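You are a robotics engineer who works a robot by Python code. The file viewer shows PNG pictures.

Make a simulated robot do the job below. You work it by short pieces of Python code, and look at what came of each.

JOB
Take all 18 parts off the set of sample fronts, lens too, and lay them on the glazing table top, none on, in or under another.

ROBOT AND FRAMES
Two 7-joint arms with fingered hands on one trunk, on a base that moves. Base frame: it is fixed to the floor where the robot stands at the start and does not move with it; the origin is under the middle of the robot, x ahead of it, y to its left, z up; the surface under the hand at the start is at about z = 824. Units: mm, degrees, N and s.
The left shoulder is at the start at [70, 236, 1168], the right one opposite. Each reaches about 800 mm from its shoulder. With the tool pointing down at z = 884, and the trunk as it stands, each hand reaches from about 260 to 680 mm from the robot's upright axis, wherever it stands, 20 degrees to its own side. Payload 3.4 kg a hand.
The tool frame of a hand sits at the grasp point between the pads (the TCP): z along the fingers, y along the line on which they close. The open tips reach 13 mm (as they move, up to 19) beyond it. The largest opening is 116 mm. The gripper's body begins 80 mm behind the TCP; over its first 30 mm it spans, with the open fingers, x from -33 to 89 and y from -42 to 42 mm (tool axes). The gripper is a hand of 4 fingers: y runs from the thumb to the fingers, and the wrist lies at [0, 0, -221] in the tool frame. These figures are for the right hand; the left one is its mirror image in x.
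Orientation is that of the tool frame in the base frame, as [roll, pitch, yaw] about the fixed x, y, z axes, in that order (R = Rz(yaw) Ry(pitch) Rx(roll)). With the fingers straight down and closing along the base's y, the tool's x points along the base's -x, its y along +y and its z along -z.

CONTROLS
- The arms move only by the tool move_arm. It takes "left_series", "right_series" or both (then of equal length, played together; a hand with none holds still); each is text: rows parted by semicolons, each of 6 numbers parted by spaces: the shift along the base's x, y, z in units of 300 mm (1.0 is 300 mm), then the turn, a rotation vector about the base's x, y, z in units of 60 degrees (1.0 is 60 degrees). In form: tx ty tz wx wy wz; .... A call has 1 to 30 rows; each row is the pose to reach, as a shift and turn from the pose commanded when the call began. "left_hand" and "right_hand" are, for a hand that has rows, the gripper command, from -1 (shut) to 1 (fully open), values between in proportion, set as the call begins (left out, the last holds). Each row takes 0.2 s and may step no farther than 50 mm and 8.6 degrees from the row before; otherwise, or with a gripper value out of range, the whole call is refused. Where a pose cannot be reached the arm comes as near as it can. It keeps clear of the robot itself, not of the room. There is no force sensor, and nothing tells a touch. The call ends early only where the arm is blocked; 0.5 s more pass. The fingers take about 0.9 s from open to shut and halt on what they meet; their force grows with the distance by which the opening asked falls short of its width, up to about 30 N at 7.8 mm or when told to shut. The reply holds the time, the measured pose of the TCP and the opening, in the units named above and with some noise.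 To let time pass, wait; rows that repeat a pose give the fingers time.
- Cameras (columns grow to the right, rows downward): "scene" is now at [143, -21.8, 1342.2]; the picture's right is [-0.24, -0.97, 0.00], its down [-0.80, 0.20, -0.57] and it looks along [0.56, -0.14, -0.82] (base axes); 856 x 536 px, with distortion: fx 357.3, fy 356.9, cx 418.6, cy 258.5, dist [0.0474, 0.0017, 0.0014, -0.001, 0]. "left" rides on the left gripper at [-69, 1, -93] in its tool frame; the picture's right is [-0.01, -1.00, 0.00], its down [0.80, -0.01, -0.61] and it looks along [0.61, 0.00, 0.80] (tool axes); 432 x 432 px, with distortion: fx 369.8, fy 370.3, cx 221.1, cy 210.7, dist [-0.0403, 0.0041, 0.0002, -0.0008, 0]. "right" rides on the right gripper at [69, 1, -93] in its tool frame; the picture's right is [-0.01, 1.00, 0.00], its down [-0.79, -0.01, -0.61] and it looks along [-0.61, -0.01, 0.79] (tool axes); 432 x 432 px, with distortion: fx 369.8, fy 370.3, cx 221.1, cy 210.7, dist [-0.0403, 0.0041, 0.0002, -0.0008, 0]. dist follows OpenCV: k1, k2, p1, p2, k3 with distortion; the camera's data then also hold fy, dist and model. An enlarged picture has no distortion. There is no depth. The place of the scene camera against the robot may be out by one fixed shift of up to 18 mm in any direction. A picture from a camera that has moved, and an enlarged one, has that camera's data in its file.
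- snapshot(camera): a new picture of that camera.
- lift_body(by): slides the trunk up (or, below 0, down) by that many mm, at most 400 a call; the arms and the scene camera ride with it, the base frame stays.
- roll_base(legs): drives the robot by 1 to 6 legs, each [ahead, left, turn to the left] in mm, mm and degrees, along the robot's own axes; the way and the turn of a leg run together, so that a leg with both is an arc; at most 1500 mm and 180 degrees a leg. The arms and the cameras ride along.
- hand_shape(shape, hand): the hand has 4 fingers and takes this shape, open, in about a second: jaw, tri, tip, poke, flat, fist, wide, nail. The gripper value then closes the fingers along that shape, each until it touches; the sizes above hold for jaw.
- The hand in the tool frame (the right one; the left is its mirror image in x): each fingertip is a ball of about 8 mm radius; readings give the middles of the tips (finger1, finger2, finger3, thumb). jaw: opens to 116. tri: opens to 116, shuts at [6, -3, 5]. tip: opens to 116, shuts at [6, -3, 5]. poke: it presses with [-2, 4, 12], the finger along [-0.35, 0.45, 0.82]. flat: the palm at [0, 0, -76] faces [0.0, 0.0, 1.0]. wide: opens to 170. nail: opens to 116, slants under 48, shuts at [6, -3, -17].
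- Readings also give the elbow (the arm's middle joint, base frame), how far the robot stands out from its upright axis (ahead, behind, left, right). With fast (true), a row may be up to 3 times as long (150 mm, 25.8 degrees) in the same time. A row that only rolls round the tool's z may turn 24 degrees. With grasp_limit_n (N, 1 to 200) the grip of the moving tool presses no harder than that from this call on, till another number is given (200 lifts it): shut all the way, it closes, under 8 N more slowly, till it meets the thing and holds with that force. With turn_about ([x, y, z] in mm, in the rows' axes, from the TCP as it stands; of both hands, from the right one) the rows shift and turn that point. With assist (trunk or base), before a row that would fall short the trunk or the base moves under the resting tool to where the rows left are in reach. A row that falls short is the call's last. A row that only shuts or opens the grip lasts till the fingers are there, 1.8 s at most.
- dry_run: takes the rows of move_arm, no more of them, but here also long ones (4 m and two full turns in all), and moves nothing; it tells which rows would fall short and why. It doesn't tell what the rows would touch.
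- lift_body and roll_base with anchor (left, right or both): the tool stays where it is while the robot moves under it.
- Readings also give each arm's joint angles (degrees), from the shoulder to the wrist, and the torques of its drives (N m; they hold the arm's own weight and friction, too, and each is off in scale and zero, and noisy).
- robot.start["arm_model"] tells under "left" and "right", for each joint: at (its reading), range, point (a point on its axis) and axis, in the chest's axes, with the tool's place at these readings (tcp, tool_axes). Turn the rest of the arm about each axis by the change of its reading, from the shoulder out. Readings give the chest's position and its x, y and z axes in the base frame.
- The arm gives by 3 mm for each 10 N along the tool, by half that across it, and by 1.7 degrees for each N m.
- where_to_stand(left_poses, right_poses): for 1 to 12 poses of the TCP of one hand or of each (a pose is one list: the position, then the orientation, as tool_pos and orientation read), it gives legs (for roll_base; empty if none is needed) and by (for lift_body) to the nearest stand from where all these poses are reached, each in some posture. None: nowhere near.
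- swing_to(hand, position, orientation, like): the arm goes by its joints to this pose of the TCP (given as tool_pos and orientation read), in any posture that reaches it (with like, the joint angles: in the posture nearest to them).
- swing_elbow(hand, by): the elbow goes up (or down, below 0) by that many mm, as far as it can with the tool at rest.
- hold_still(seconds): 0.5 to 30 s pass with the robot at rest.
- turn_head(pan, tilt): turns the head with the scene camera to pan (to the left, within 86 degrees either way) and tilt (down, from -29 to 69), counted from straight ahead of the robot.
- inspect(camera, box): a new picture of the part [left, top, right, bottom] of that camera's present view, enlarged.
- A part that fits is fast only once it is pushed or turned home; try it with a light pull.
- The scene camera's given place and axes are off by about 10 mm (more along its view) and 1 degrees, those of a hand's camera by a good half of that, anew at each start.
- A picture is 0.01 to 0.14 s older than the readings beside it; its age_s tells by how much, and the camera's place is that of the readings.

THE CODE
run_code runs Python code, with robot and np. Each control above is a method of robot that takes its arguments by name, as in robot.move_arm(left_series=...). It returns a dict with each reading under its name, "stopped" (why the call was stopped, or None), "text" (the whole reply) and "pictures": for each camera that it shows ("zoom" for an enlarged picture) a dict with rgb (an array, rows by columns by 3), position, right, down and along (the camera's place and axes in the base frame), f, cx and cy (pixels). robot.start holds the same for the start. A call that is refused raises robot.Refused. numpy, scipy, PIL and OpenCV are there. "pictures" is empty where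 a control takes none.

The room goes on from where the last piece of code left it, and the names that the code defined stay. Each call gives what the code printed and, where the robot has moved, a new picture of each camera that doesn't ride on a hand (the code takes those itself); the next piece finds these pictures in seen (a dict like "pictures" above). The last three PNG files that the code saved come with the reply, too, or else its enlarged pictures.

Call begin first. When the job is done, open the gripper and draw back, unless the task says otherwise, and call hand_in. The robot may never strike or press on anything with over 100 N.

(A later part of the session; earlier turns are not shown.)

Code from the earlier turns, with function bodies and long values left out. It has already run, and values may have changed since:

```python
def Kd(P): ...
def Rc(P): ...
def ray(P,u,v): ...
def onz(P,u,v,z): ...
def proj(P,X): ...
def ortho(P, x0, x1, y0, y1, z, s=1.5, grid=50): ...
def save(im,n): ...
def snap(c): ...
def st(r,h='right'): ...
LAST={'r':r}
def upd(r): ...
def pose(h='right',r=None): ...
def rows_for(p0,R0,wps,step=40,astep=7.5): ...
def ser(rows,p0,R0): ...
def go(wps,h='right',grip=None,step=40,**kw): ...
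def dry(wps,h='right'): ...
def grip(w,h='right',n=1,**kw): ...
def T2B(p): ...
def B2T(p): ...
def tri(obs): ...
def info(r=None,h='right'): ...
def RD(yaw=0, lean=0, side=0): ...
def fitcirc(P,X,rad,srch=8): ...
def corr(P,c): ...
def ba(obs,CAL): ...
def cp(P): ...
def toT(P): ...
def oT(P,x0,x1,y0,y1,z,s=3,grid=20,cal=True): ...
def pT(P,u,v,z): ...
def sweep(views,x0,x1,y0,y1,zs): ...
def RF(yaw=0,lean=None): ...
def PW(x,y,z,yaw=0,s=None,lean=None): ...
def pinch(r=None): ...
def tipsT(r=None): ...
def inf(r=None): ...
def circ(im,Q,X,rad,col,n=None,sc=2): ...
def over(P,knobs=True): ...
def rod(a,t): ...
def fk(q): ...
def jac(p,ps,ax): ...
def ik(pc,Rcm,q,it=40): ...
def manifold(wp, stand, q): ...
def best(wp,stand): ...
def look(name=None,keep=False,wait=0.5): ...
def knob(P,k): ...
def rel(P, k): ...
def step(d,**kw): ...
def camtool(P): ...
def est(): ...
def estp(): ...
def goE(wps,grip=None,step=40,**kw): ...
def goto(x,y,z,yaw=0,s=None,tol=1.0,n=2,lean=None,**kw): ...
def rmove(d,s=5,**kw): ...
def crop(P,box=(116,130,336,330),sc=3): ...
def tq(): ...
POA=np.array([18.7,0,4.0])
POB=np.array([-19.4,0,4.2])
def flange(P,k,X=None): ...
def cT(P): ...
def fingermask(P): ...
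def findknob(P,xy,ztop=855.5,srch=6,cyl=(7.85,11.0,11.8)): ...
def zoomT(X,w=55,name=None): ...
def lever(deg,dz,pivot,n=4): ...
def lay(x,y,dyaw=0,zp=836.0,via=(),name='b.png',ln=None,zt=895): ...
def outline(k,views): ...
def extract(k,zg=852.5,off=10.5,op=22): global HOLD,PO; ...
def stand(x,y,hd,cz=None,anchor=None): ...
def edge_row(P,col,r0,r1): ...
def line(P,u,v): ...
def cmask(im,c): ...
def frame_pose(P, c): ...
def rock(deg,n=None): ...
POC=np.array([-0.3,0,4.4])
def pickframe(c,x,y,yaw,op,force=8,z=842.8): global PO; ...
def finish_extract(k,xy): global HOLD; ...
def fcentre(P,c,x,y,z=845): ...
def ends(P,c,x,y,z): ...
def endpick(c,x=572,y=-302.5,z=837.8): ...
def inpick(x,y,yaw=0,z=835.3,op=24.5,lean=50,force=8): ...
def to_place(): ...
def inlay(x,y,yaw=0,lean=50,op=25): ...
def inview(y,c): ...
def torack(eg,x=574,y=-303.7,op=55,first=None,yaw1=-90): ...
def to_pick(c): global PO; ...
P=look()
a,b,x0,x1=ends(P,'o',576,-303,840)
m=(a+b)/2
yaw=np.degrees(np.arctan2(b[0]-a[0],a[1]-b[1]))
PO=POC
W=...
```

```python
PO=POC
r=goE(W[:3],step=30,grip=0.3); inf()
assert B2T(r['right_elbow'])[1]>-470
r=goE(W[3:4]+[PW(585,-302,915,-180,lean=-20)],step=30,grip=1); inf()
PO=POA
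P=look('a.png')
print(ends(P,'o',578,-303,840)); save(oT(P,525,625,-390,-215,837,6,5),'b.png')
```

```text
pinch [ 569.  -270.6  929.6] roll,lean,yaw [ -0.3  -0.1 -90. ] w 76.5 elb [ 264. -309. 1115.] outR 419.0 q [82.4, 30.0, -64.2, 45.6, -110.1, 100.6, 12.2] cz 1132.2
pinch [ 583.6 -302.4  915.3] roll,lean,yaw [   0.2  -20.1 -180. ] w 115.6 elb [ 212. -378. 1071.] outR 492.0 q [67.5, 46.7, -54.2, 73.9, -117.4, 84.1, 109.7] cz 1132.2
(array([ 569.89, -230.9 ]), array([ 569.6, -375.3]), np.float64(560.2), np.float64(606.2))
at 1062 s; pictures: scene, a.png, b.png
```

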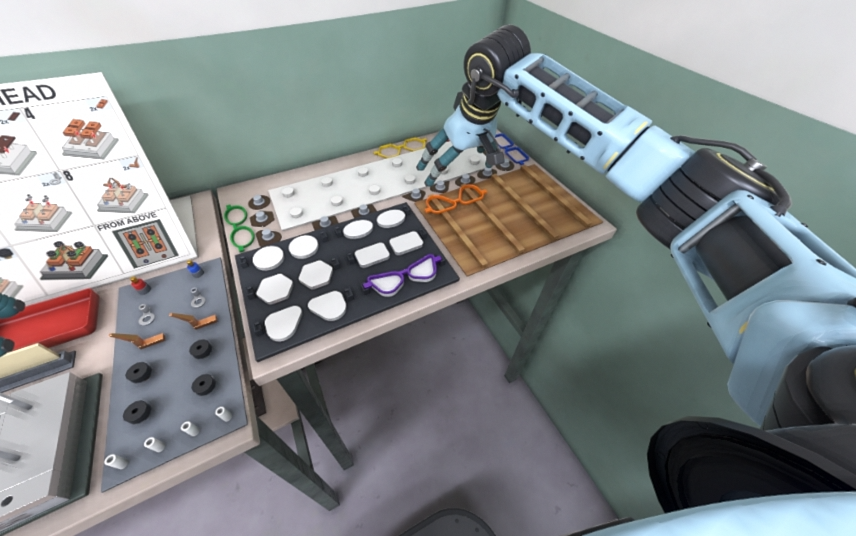

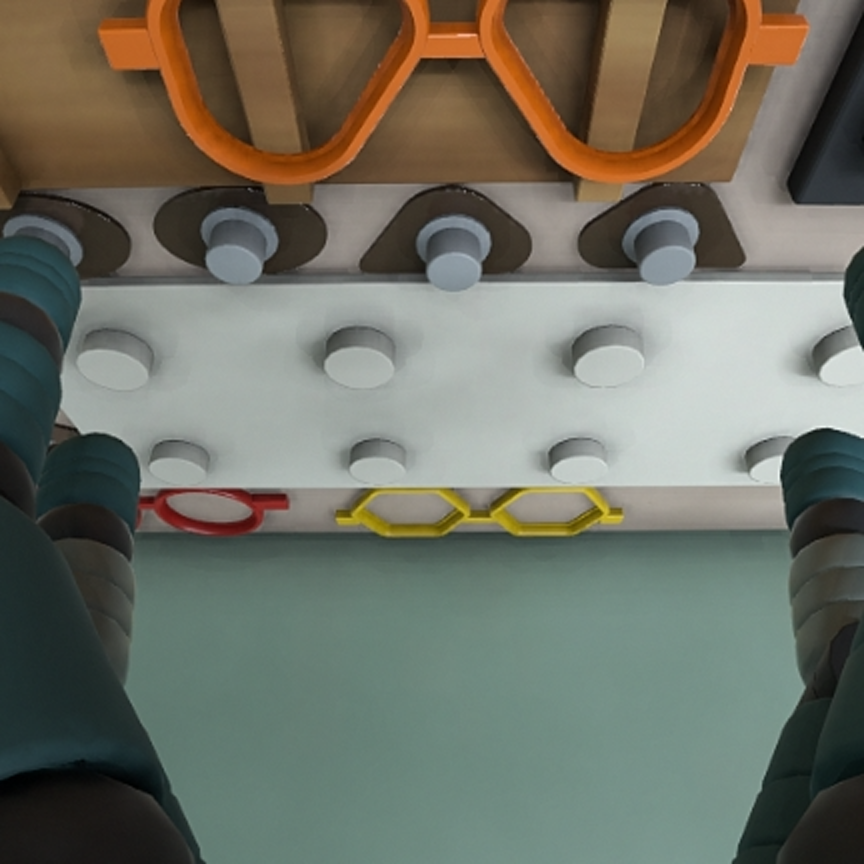

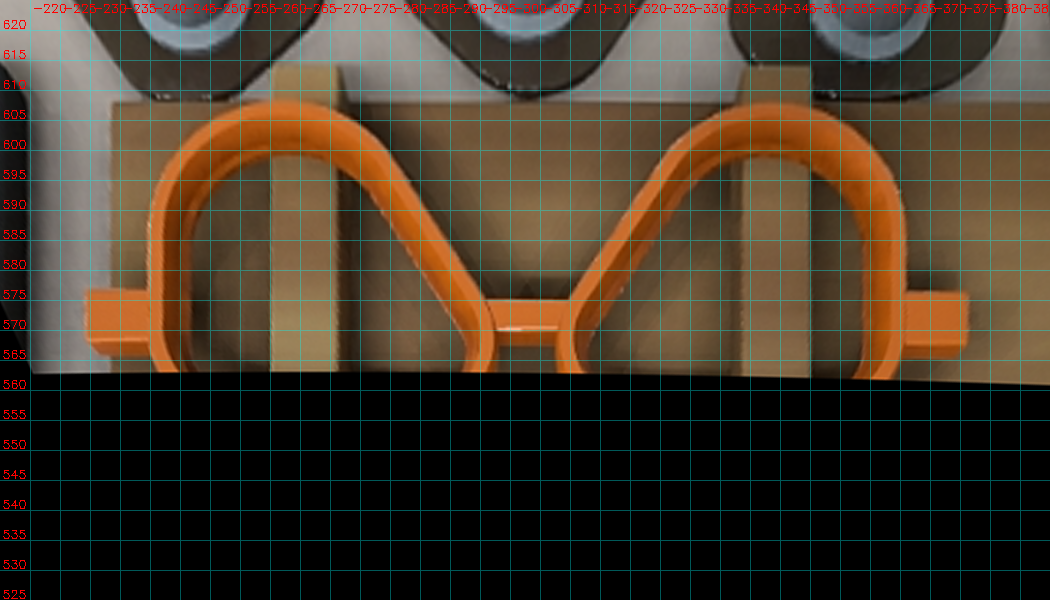

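```python
e_o=inpick(567.8,-302.7,-180,z=835.0,op=26,lean=-20,force=8); inf()
```

```text
[ 567.72 -301.64  835.07] [[19.2, 21.1, 4.7], [-18.9, 20.9, 5.1], [-19.1, -20.5, 5.3], [19.3, -21.0, 5.2]]
[ 568.13 -302.53  835.28] [[18.9, 17.2, 4.8], [-18.9, 4.4, 5.4], [-18.9, -7.0, 3.8], [18.8, -17.3, 3.7]]
[ 569.42 -302.43  848.28] [[18.9, 17.2, 4.8], [-18.9, 4.4, 5.4], [-18.9, -7.0, 3.8], [18.8, -17.3, 3.7]]
[[18.9, 17.2, 4.8], [-18.9, 4.4, 5.4], [-18.9, -7.0, 3.8], [18.8, -17.3, 3.7]]
pinch [ 568.5 -303.5  848.4] roll,lean,yaw [  -0.2  -20.2 -179.8] w 11.7 elb [ 208. -373. 1047.] outR 488.0 q [61.8, 45.6, -55.6, 71.1, -118.9, 76.5, 108.7] cz 1132.2
at 1080 s; pictures: scene, a.png, b.png
```

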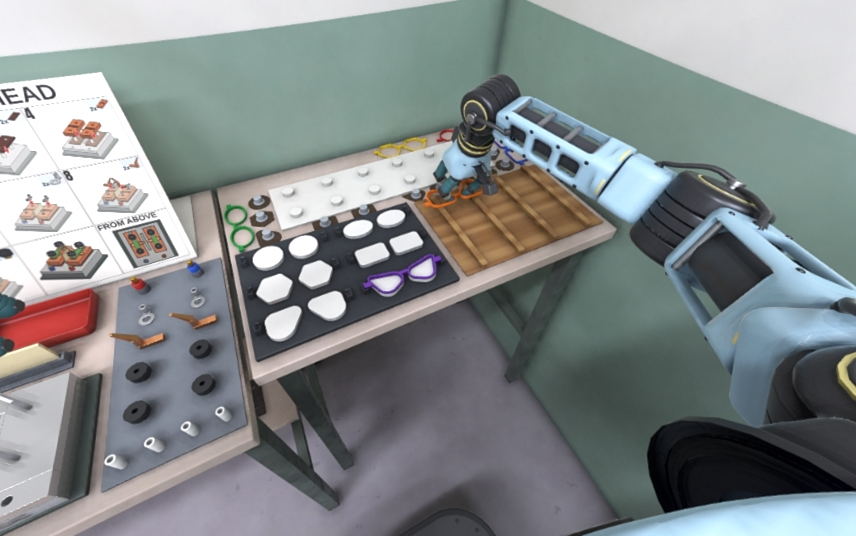

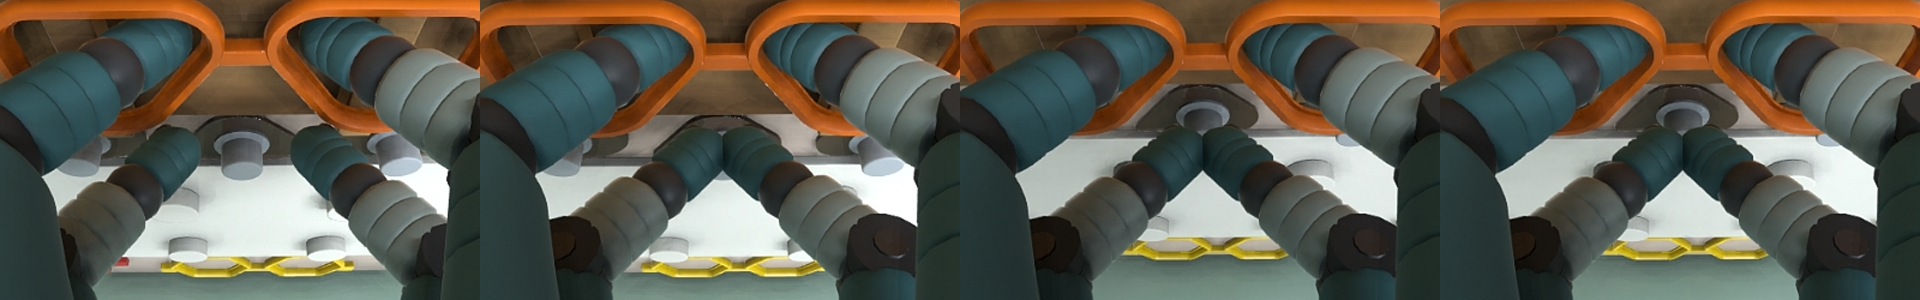

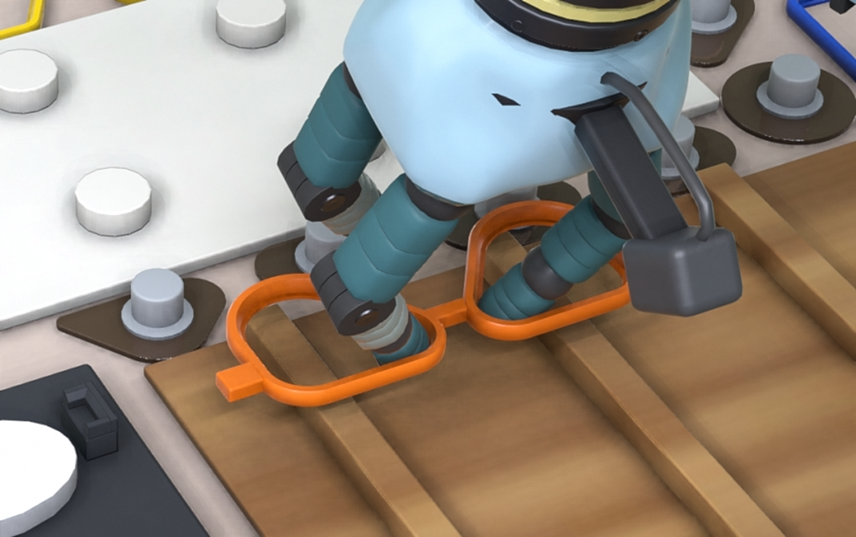

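```python
rmove([0,0,920-estp()[2]],s=10)
r=goE([PW(530,-230,925,-185,lean=-20)],step=22); inf()
stand(30,20,12); stand(92,0,17); inf()
P=look('a.png'); print(LAST['r']['right_fingertips'])
print(dry([PW(770,-121,900,-180,lean=-21),PW(800,-121,880,-180,lean=-21),PW(807,-121,831,-180,lean=-21)]))
```

```text
pinch [ 528.2 -229.1  924.8] roll,lean,yaw [ -0.  -19.9 175.1] w 10.8 elb [ 212. -378. 1064.] outR 493.0 q [66.3, 46.0, -54.7, 89.7, -120.1, 91.4, 128.9] cz 1132.2
stand [  31.12   21.12 1132.3 ] 11.793831902719734
stand [  90.33   -0.29 1131.9 ] 16.91740173808622
pinch [722.4 -91.3 924.2] roll,lean,yaw [   0.   -19.9 -168.1] w 10.8 elb [ 465. -321. 1065.] outR 493.0 q [66.4, 46.0, -54.7, 89.6, -120.0, 91.5, 128.8] cz 1131.9
[[18.9, 17.2, 4.8], [-18.9, 4.4, 5.4], [-18.9, -7.0, 3.8], [18.8, -17.3, 3.7]]
every row is in reach
right fingertips at the last pose, as now bent (base frame): [[814.0, 2.0, 831.0], [850.0, -5.0, 844.0], [852.0, -17.0, 845.0], [818.0, -32.0, 832.0]]
at 1088 s; pictures: scene, a.png
```

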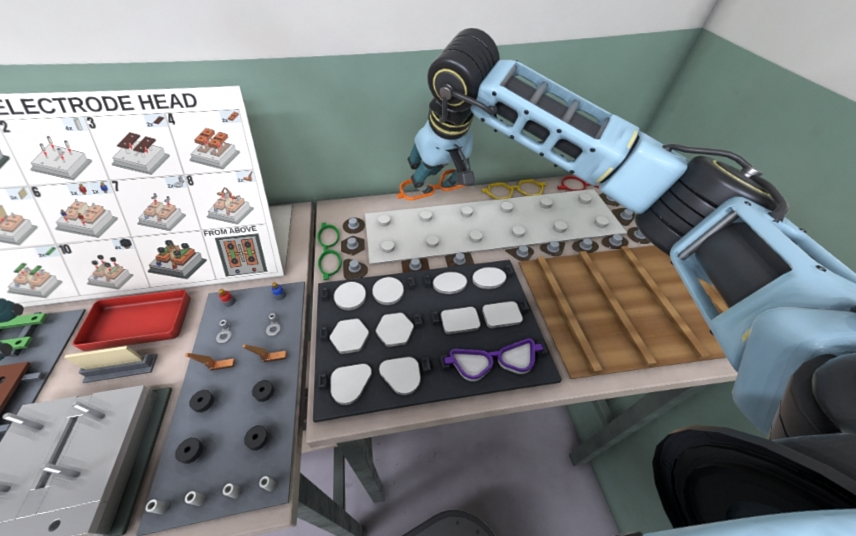

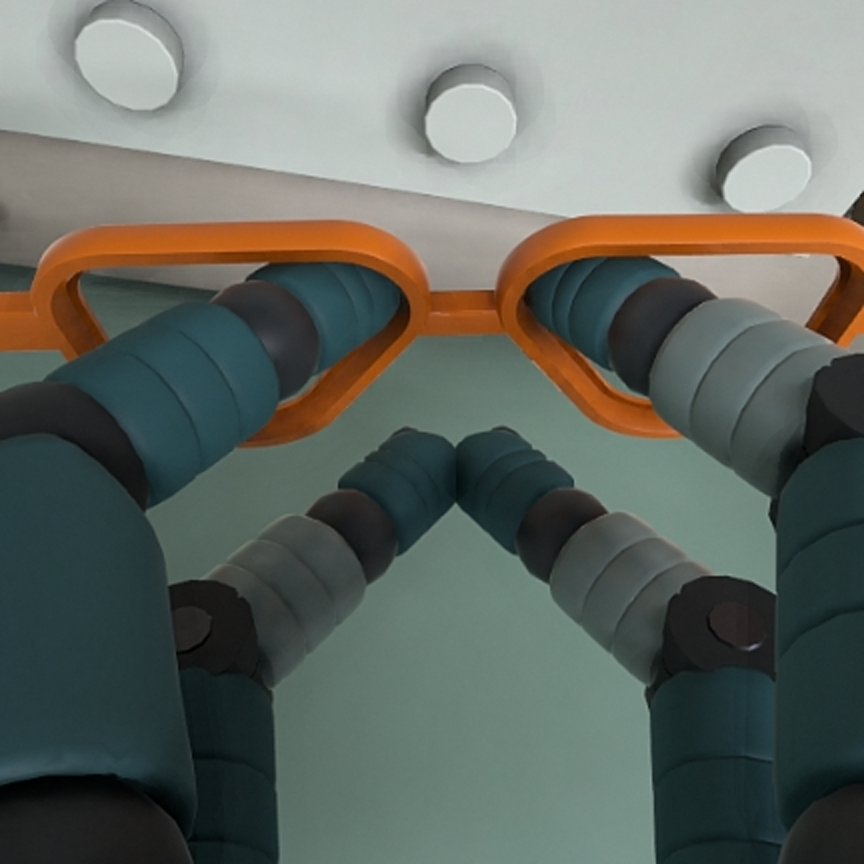

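```python
goto(765,-121,885,-180,lean=-21,s=20,n=1); inf(); P=look('a.png')
save(oT(P,750,870,-221,-21,824,5,10),'b.png')
```

```text
pinch [ 767.1 -121.8  885.3] roll,lean,yaw [   0.   -21.2 -180. ] w 11.3 elb [ 467. -309. 1056.] outR 481.0 q [64.9, 43.4, -56.1, 78.2, -126.0, 85.7, 133.3] cz 1131.9
at 1091 s; pictures: scene, a.png, b.png
```

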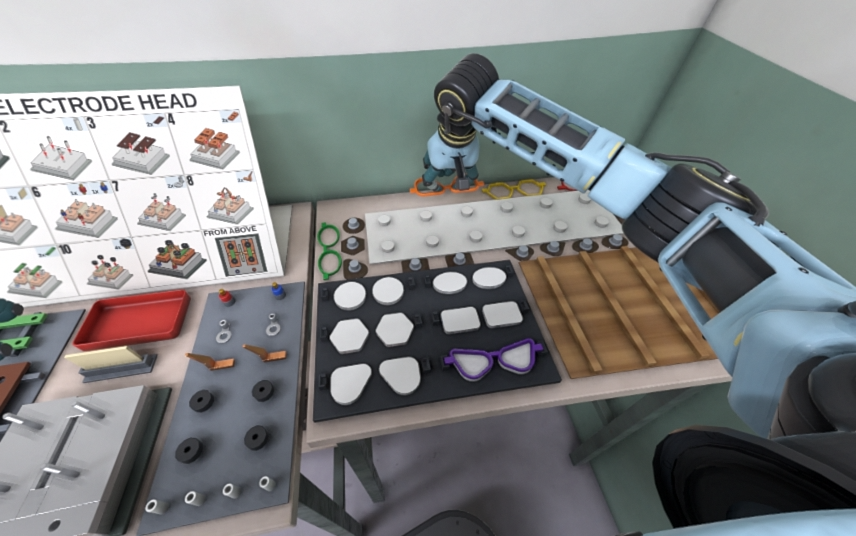

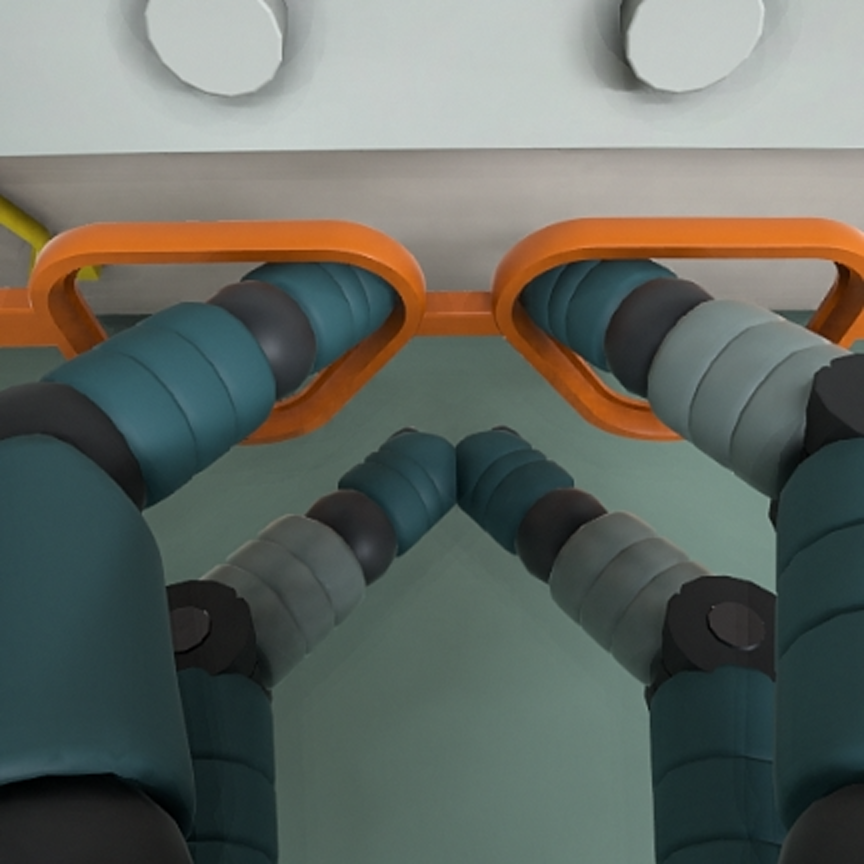

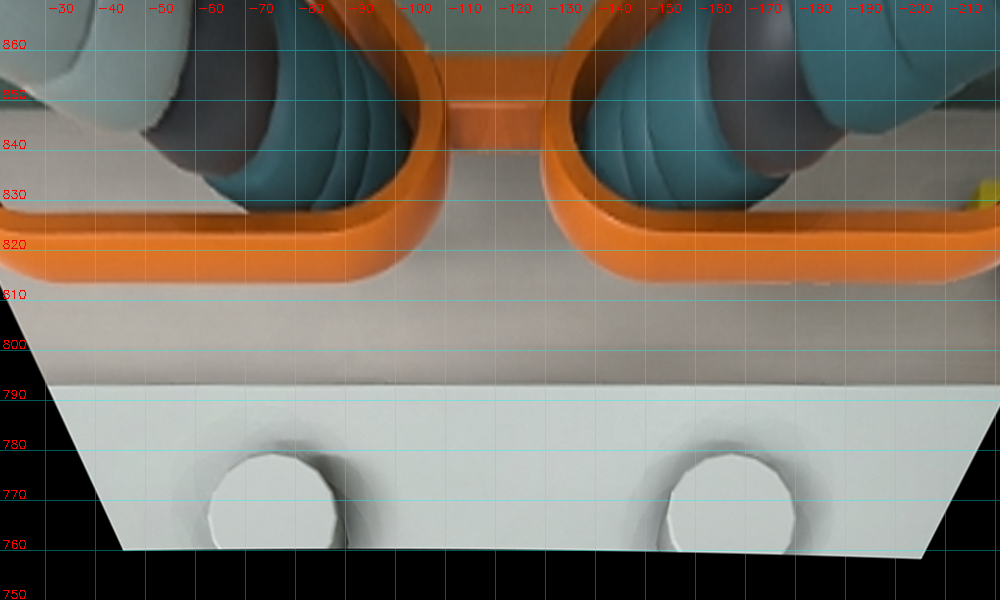

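```python
goto(795,-121,872,-180,lean=-22,s=15,n=0)
C=inlay(807.3,-121,yaw=-180,lean=-22,op=27); inf()
Q=zoomT([815,-121,835],w=50,name='b.png')
```

```text
[ 807.11 -119.91  839.54]
[ 807.44 -120.96  832.74]
[ 807.25 -121.48  832.36] [[19.0, 22.3, 5.7], [-18.5, 22.0, 5.8], [-19.2, -20.4, 5.1], [18.5, -21.6, 4.9]]
pinch [ 805.8 -122.5  846. ] roll,lean,yaw [   0.   -21.9 -179.7] w 25.7 elb [ 475. -281. 1048.] outR 451.0 q [65.4, 36.5, -57.6, 62.1, -128.2, 76.9, 126.4] cz 1131.9
at 1100 s; pictures: scene, a.png, b.png
```

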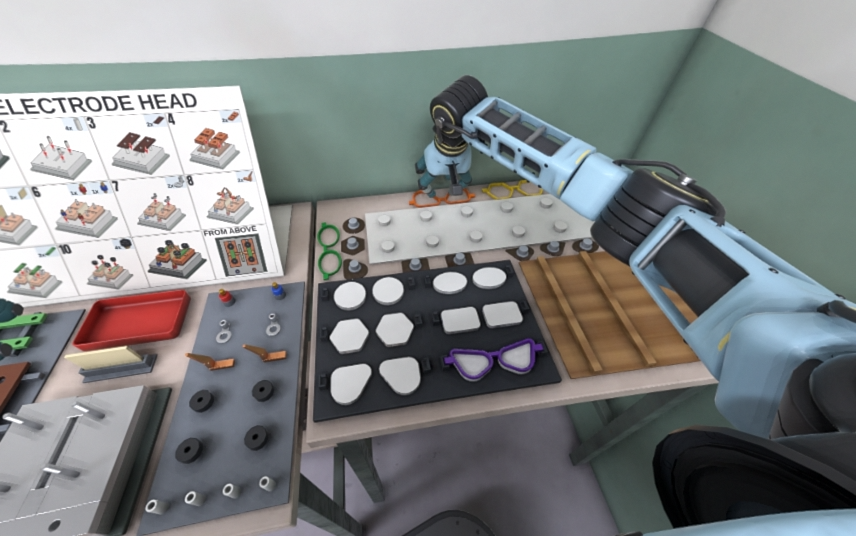

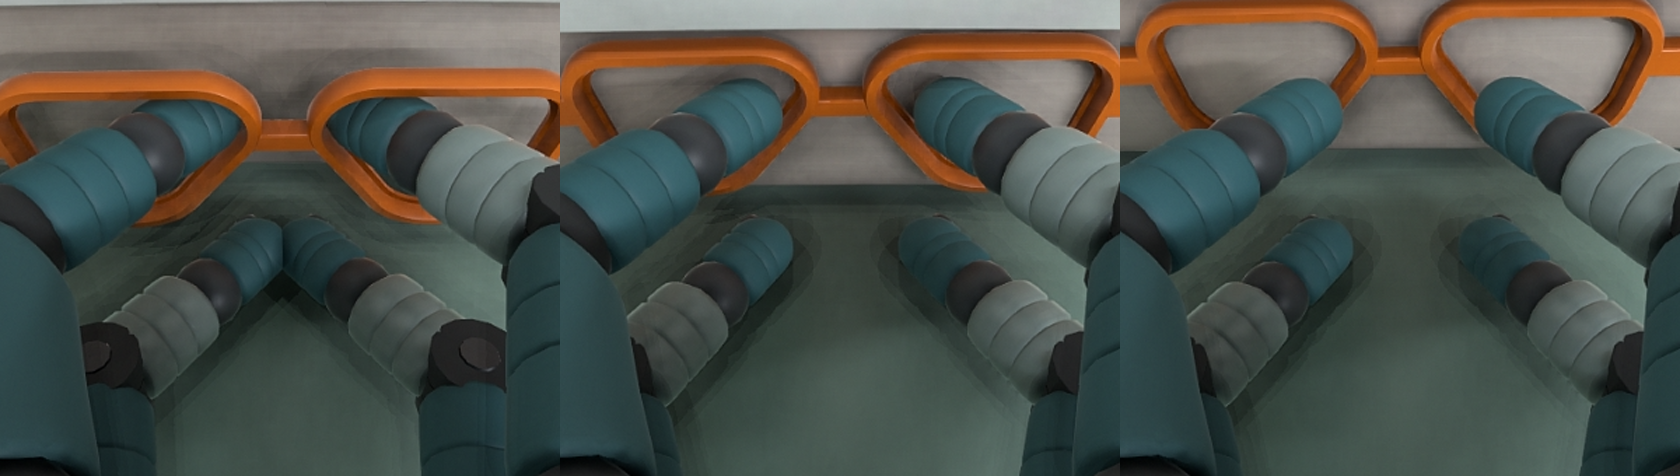

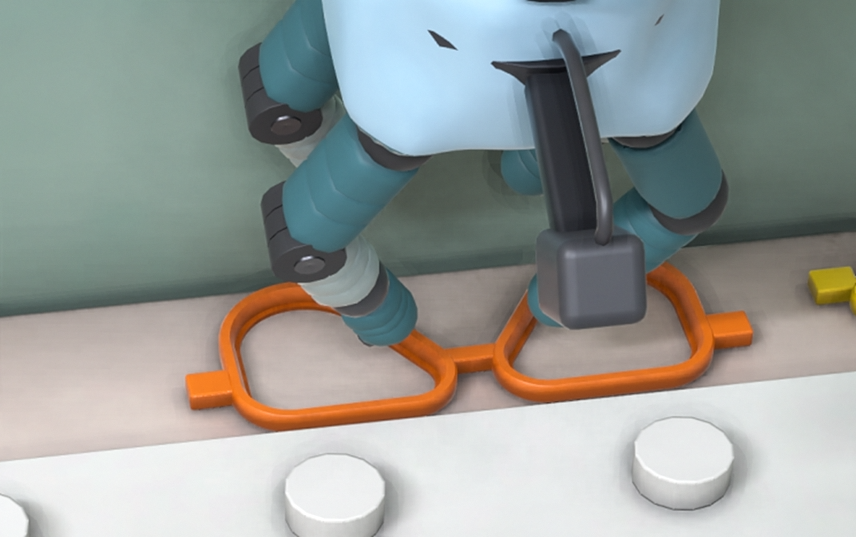

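```python
rmove([-12,0,35],s=10)
PO=POC
r=goE([PW(700,-121,930,-180,lean=-15),PW(670,-121,935,-135,lean=-5),PW(660,-121,935,-90,lean=0)],step=35); inf()
r=goE([PW(670,-121,935,-45,lean=15),PW(700,-121,930,0,lean=35)],step=35,grip=1); inf()
PO=POB
r=goE([PW(790,-121,915,0,lean=42)]); P=look()
save(oT(P,750,870,-221,-21,827,5,10),'b.png'); print(ends(P,'o',818,-121,830))
```

```text
pinch [ 660.1 -121.   934.6] roll,lean,yaw [  0.    0.1 -89.9] w 25.7 elb [ 457. -339. 1083.] outR 506.0 q [71.0, 50.6, -59.2, 91.8, -102.0, 106.0, 53.1] cz 1132.4
pinch [ 698.6 -121.8  931.2] roll,lean,yaw [-0.2 34.8 -0.3] w 116.1 elb [ 424. -392. 1101.] outR 540.0 q [74.8, 64.5, -75.9, 116.1, -128.2, 80.2, -20.3] cz 1133.5
(array([812.01, -51.7 ]), array([ 814.39, -191.9 ]), np.float64(795.4), np.float64(848.0))
at 1111 s; pictures: scene, b.png
```

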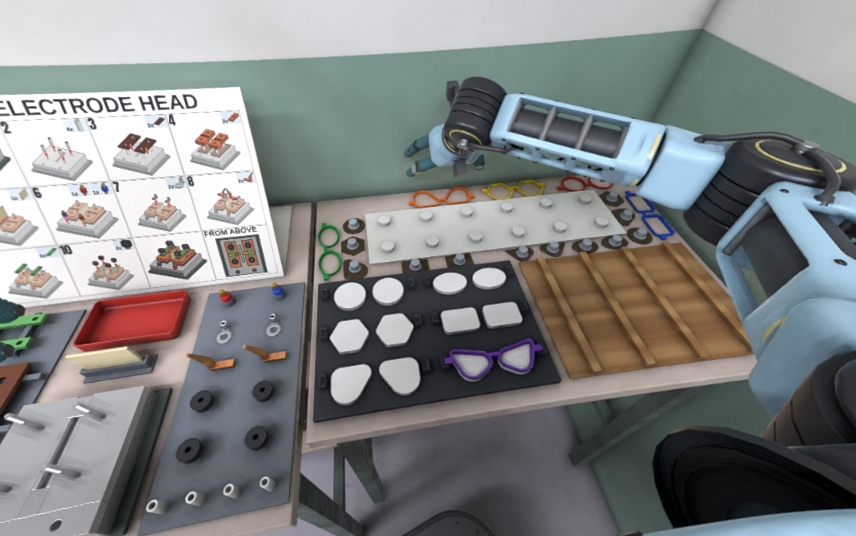

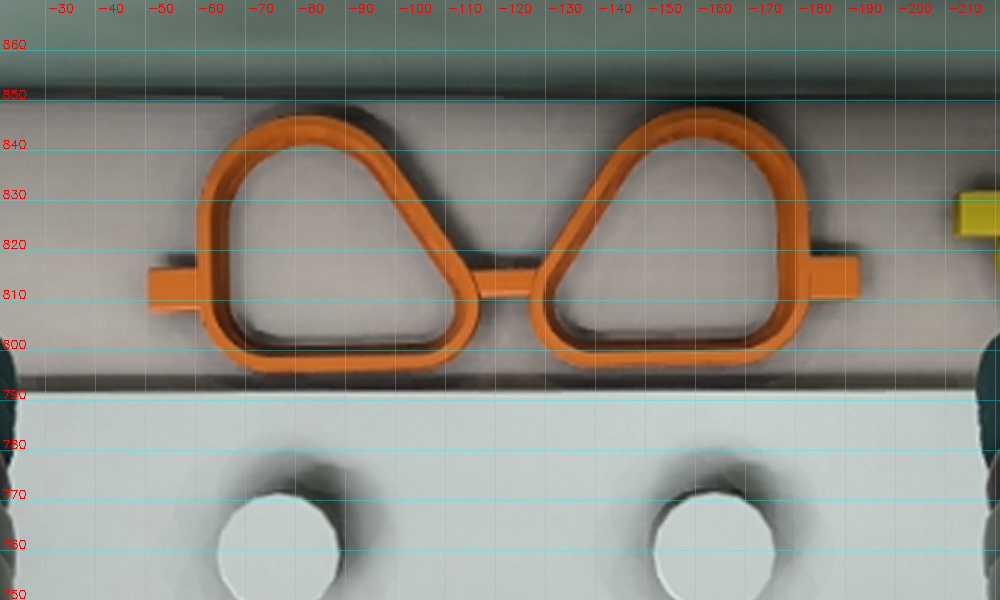

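```python
PO=POC
r=goE([PW(700,-60,940,10,lean=30),PW(640,-40,945,10,lean=20)],step=40); inf()
stand(30,22,12); stand(-50,40,0); inf()
PO=POB
r=goE([PW(432,-125,930,0,lean=32)],grip=1); inf(); P=look('a.png')
print(ends(P,'p',434,-125,845)); save(oT(P,385,485,-212,-37,843,6,5),'b.png')
```

```text
pinch [639.1 -40.2 945.6] roll,lean,yaw [-0.3 20.  10.3] w 116.1 elb [ 464. -339. 1104.] outR 500.0 q [78.6, 50.8, -72.2, 111.9, -111.9, 92.6, -25.8] cz 1133.5
stand [  29.67   22.32 1132.8 ] 12.018539128278164
stand [ -47.77   40.89 1134.1 ] 0.04504189066605946
pinch [ 464.4 -156.2  946.6] roll,lean,yaw [-0.1 19.8 -6.6] w 116.1 elb [ 211. -390. 1103.] outR 501.0 q [78.6, 50.8, -72.2, 111.9, -111.8, 92.6, -25.8] cz 1134.1
pinch [ 431.5 -125.   929.5] roll,lean,yaw [-0. 32.  0.] w 116.1 elb [ 198. -403. 1093.] outR 507.0 q [75.3, 53.9, -75.0, 125.8, -125.4, 86.1, -20.5] cz 1133.4
(array([443.03, -52.1 ]), array([ 442.88, -196.3 ]), np.float64(411.8), np.float64(458.0))
at 1118 s; pictures: scene, a.png, b.png
```

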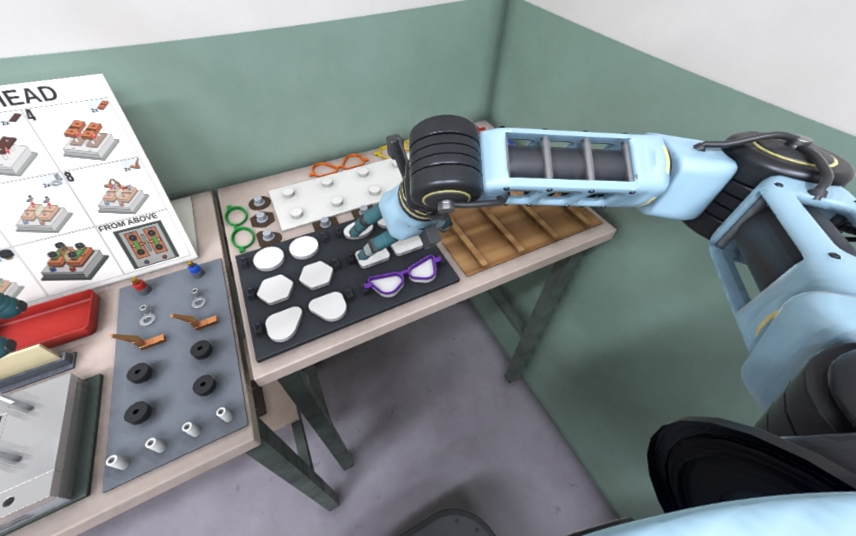

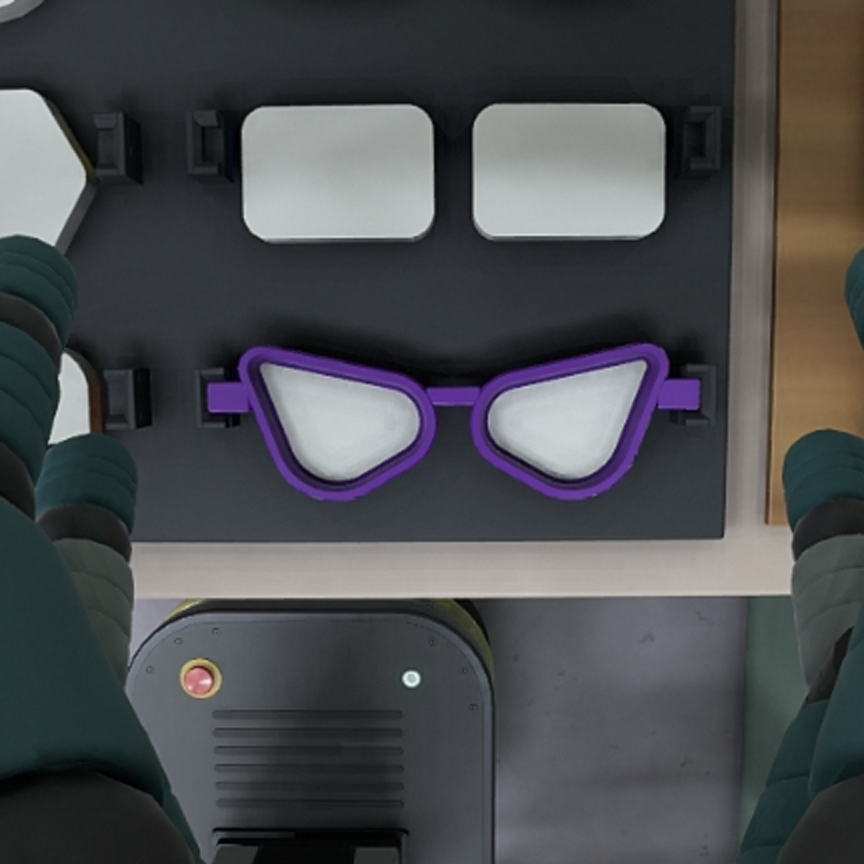

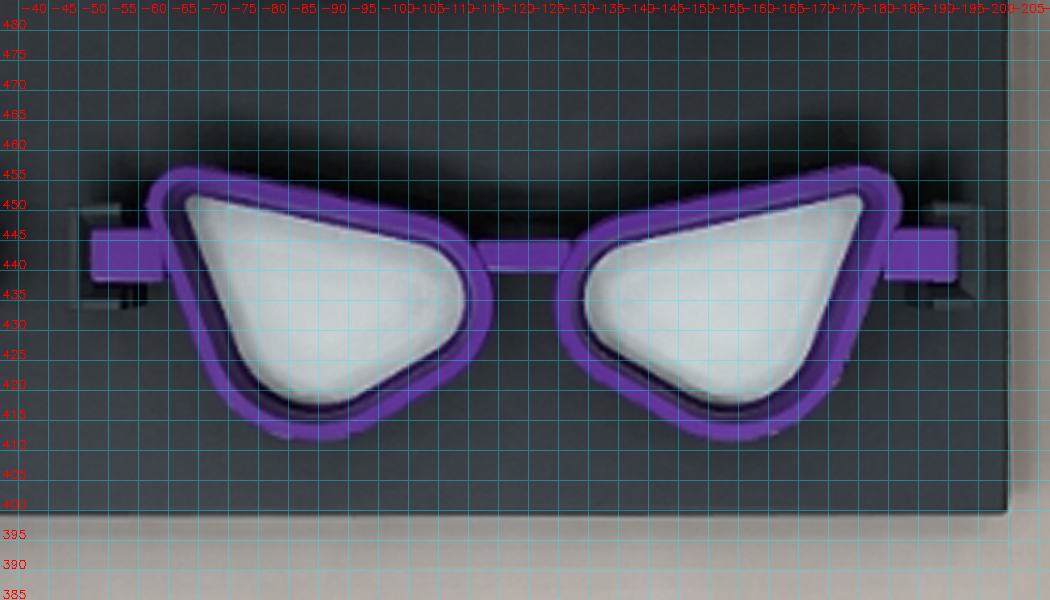

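```python
PO=POC
W=[PW(445,-125,925,-45,lean=12),PW(434,-124.3,900,-90,lean=0),PW(434,-124.3,843,-90,lean=0),PW(434,-124.3,900,-90,lean=0),PW(556,-303.7,895,-90,lean=0),PW(556,-303.7,837,-90,lean=0)]
t=dry(W); print(t)
assert t.startswith('every row')
r=goE(W[:2],step=30,grip=0); inf()
assert B2T(r['right_elbow'])[1]>-470
eg=pickframe('p',433.8,-124.3,-90,46,force=5); inf()
```

```text
every row is in reach
right fingertips at the last pose, as now bent (base frame): [[528.0, -256.0, 836.0], [523.0, -219.0, 836.0], [653.0, -201.0, 837.0], [658.0, -239.0, 836.0]]
pinch [ 432.2 -124.1  900.7] roll,lean,yaw [ -0.2   0.3 -89.8] w 58.3 elb [ 236. -351. 1071.] outR 465.0 q [71.1, 40.3, -67.6, 99.4, -103.0, 102.0, 54.8] cz 1132.9
[ 434.09 -123.97  842.43] [[19.4, 31.1, 4.1], [-18.9, 30.5, 5.4], [-19.1, -30.4, 5.0], [19.0, -30.3, 4.0]]
[ 433.83 -124.03  842.43] [[19.8, 23.0, 5.0], [-19.8, 24.9, 4.8], [-19.0, -23.4, 3.5], [18.0, -22.3, 4.2]]
[ 434.69 -123.55  856.73] [[19.8, 23.0, 5.0], [-19.8, 24.9, 4.8], [-19.0, -23.4, 3.5], [18.7, -22.6, 3.5]]
pinch [ 433.5 -123.8  857.1] roll,lean,yaw [ -0.   -0.1 -90.2] w 31.5 elb [ 230. -352. 1053.] outR 465.0 q [67.0, 40.3, -69.9, 98.0, -106.7, 96.7, 53.9] cz 1132.9
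at 1131 s; pictures: scene, a.png, b.png
```

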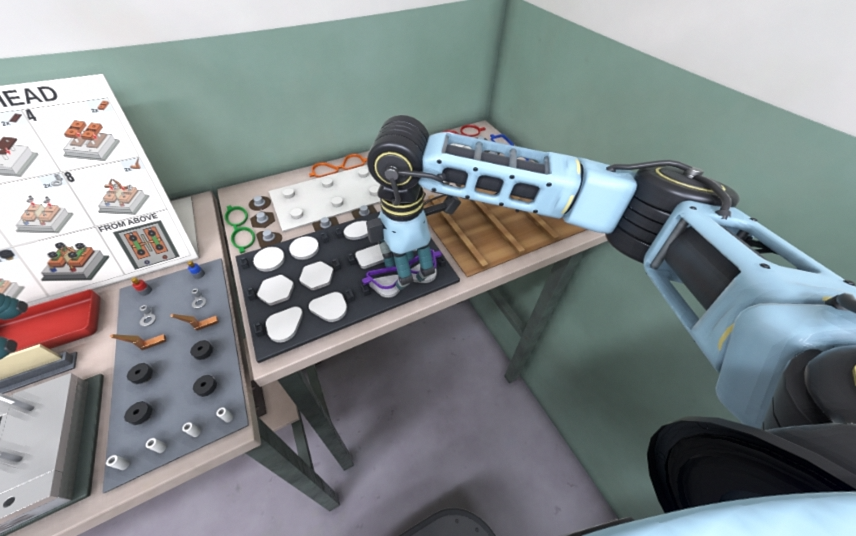

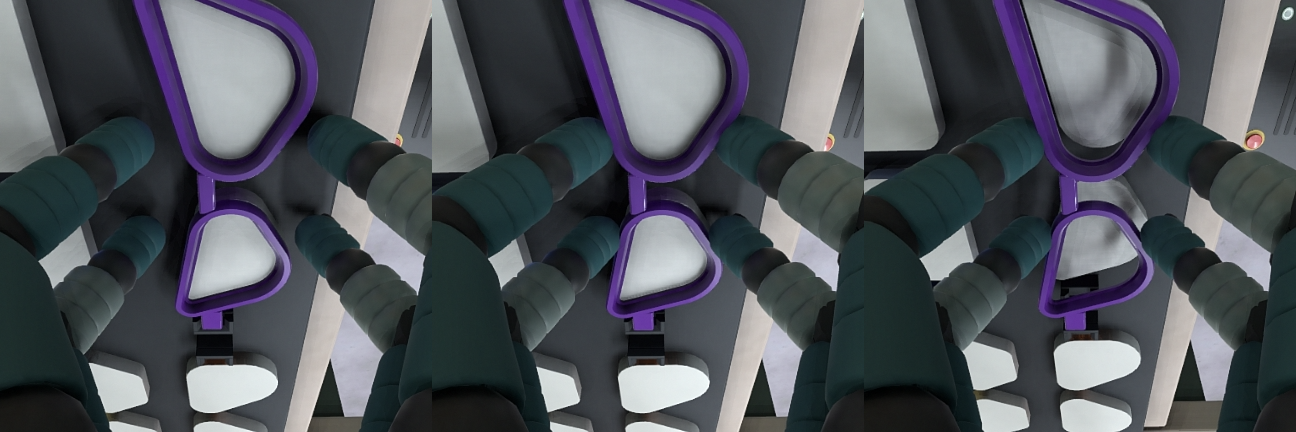

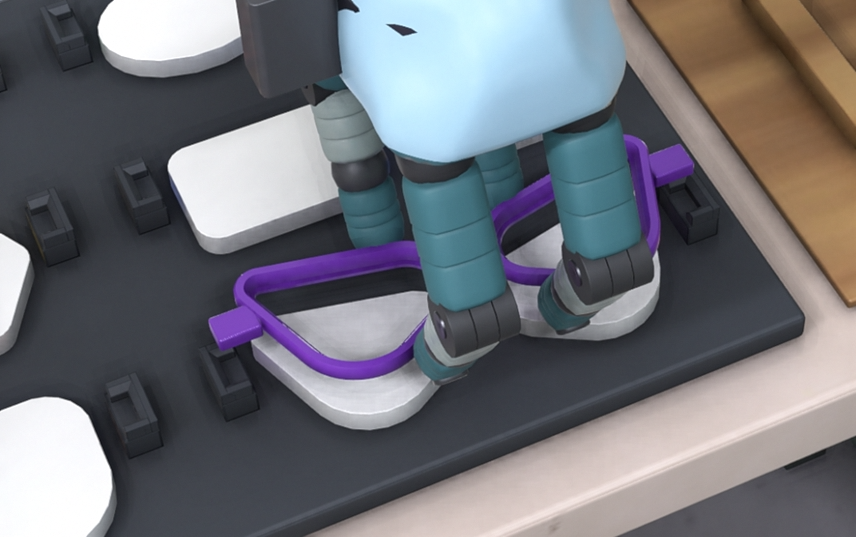

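```python
x,y=558,-303.7
rmove([0,0,895-estp()[2]],s=8)
r=goE([PW(x,y,890,-90,lean=0)],step=22); inf()
assert B2T(r['right_elbow'])[1]>-470
goto(x,y,858,-90,lean=0,s=15,n=1); P0=look()
zp=eg[2]-5.2
goto(x,y,zp+5,-90,lean=0,s=5,n=1); goto(x,y,zp,-90,lean=0,s=2,n=0); print(estp())
grip(46,n=3); rmove([0,0,12],s=3); A=look(); rmove([0,0,45],s=12); P=look(); inf()
save(np.hstack([P0['rgb'],A['rgb'],P['rgb']]),'a.png')
```

```text
pinch [ 558.3 -304.9  890.9] roll,lean,yaw [  0.   -0.2 -89.7] w 31.5 elb [ 252. -335. 1098.] outR 446.0 q [78.6, 36.3, -68.0, 49.9, -106.7, 95.2, 10.8] cz 1132.9
[ 558.12 -304.17  837.84]
pinch [ 558.  -304.3  894.8] roll,lean,yaw [ -0.1  -0.1 -90.3] w 47.2 elb [ 253. -339. 1102.] outR 446.0 q [79.0, 36.4, -68.2, 50.1, -106.5, 95.7, 11.4] cz 1132.9
at 1145 s; pictures: scene, a.png
```

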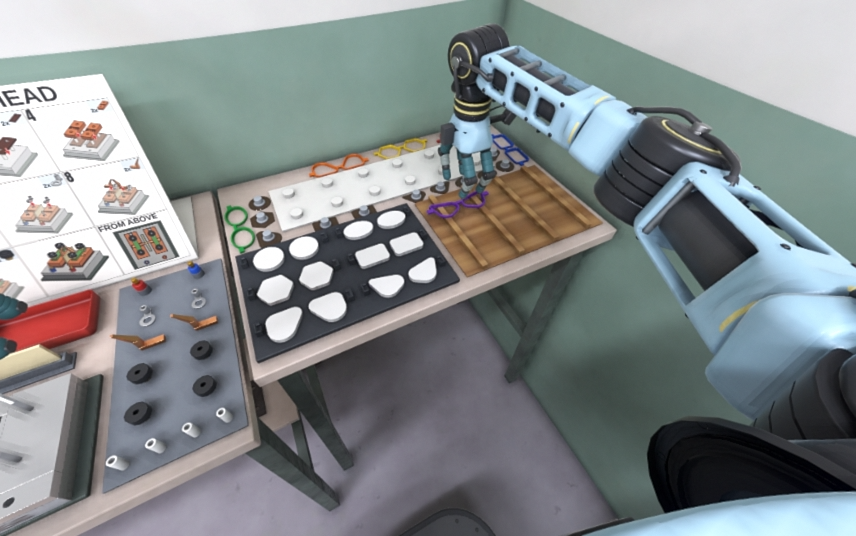

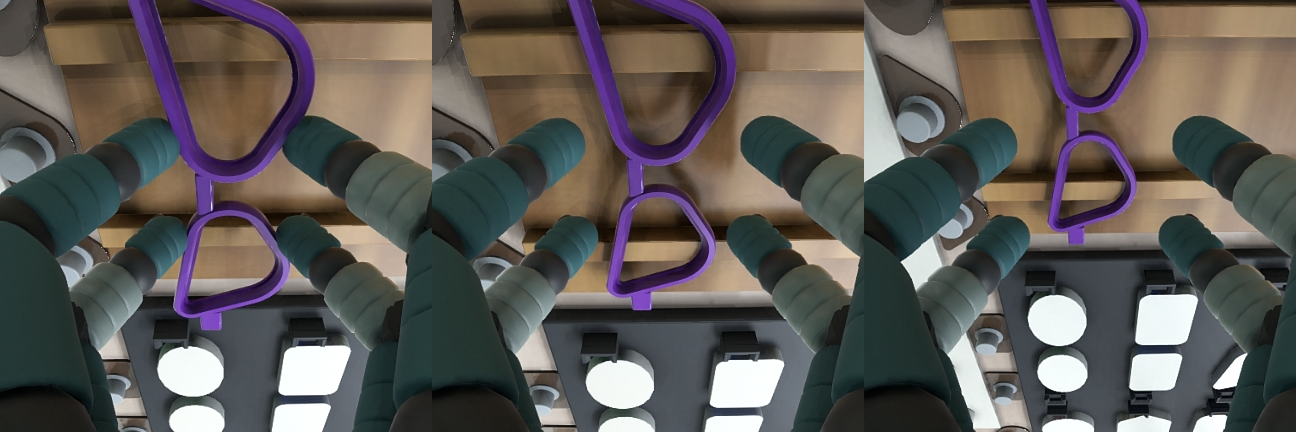

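```python
r=goE([PW(565,-295,925,-45,lean=15)],step=30,grip=1); inf()
PO=POB
r=goE([PW(558,-303,922,0,lean=38)]); inf(); P=look()
assert B2T(r['right_elbow'])[1]>-470
a,b,x0,x1=ends(P,'p',558,-303,840); m=(a+b)/2; yaw=np.degrees(np.arctan2(b[0]-a[0],a[1]-b[1])); print(a,b,'mid',m,'yaw',yaw,'x',x0,x1,(x0+x1)/2)
save(oT(P,510,610,-390,-215,837,6,5),'b.png')
```

```text
pinch [ 566.7 -293.7  924.8] roll,lean,yaw [  0.1  15.  -44.6] w 115.3 elb [ 240. -356. 1112.] outR 469.0 q [81.6, 42.5, -74.2, 69.9, -113.6, 91.9, -20.6] cz 1132.9
pinch [ 555.9 -303.   922. ] roll,lean,yaw [ 0.  37.9  0. ] w 115.3 elb [ 158. -431. 1102.] outR 541.0 q [73.7, 65.4, -73.4, 97.0, -117.6, 60.3, -54.2] cz 1132.9
[ 565.47 -233.1 ] [ 566.  -375.3] mid [ 565.73 -304.2 ] yaw 0.21514022451999573 x 534.6 580.6 557.6
at 1149 s; pictures: scene, b.png
```

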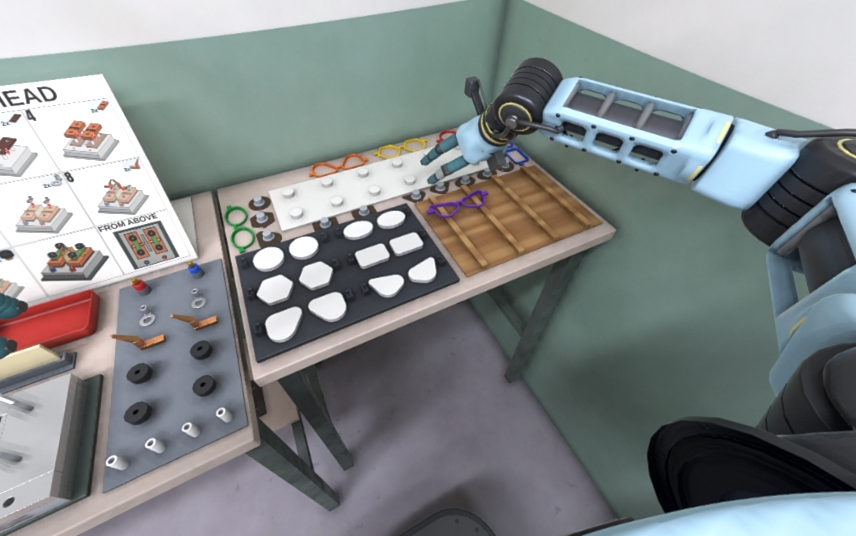

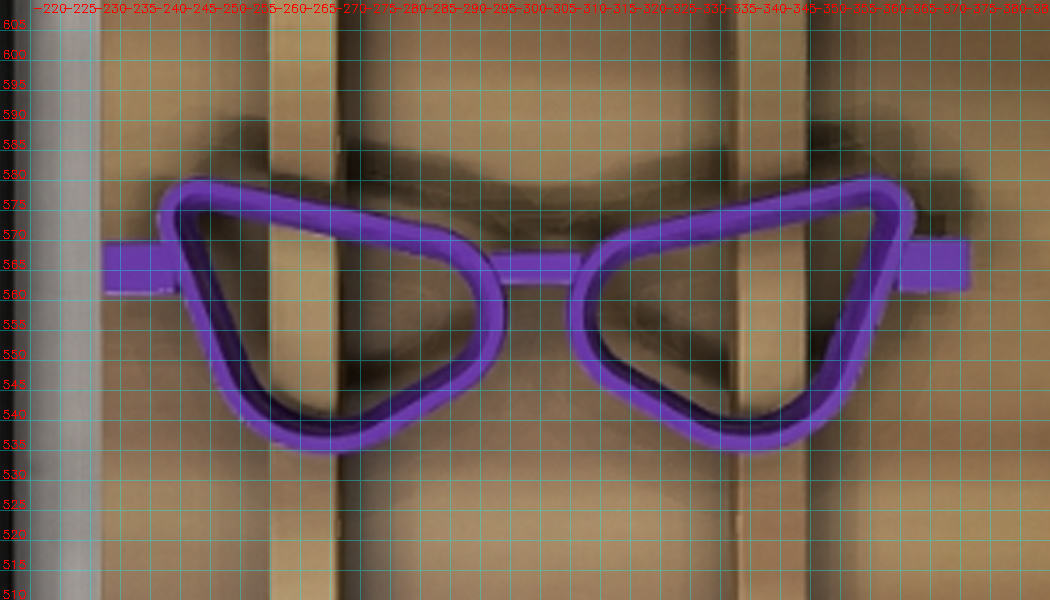

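```python
e_p=inpick(557.6,-304.3,0,z=834.8,op=27,lean=39,force=8); inf()
```

```text
[ 557.09 -303.36  834.69] [[19.0, 20.3, 5.1], [-19.0, 22.4, 5.4], [-19.8, -22.6, 5.4], [17.8, -20.6, 5.7]]
[ 557.24 -303.33  834.59] [[19.9, 5.7, 4.0], [-19.5, 16.7, 4.1], [-18.7, -16.1, 5.3], [17.8, -4.4, 2.7]]
[ 558.2  -304.37  848.4 ] [[19.9, 5.7, 4.0], [-19.5, 16.7, 4.1], [-18.7, -16.1, 5.3], [17.8, -4.4, 2.7]]
[[19.9, 5.7, 4.0], [-19.5, 16.7, 4.1], [-18.7, -16.1, 5.3], [17.8, -4.4, 2.7]]
pinch [ 556.9 -304.6  848.6] roll,lean,yaw [ 0.4 39.3  0. ] w 5.7 elb [ 153. -429. 1083.] outR 537.0 q [65.4, 64.3, -76.0, 94.5, -125.0, 49.4, -50.3] cz 1134.4
at 1168 s; pictures: scene, a.png, b.png
```

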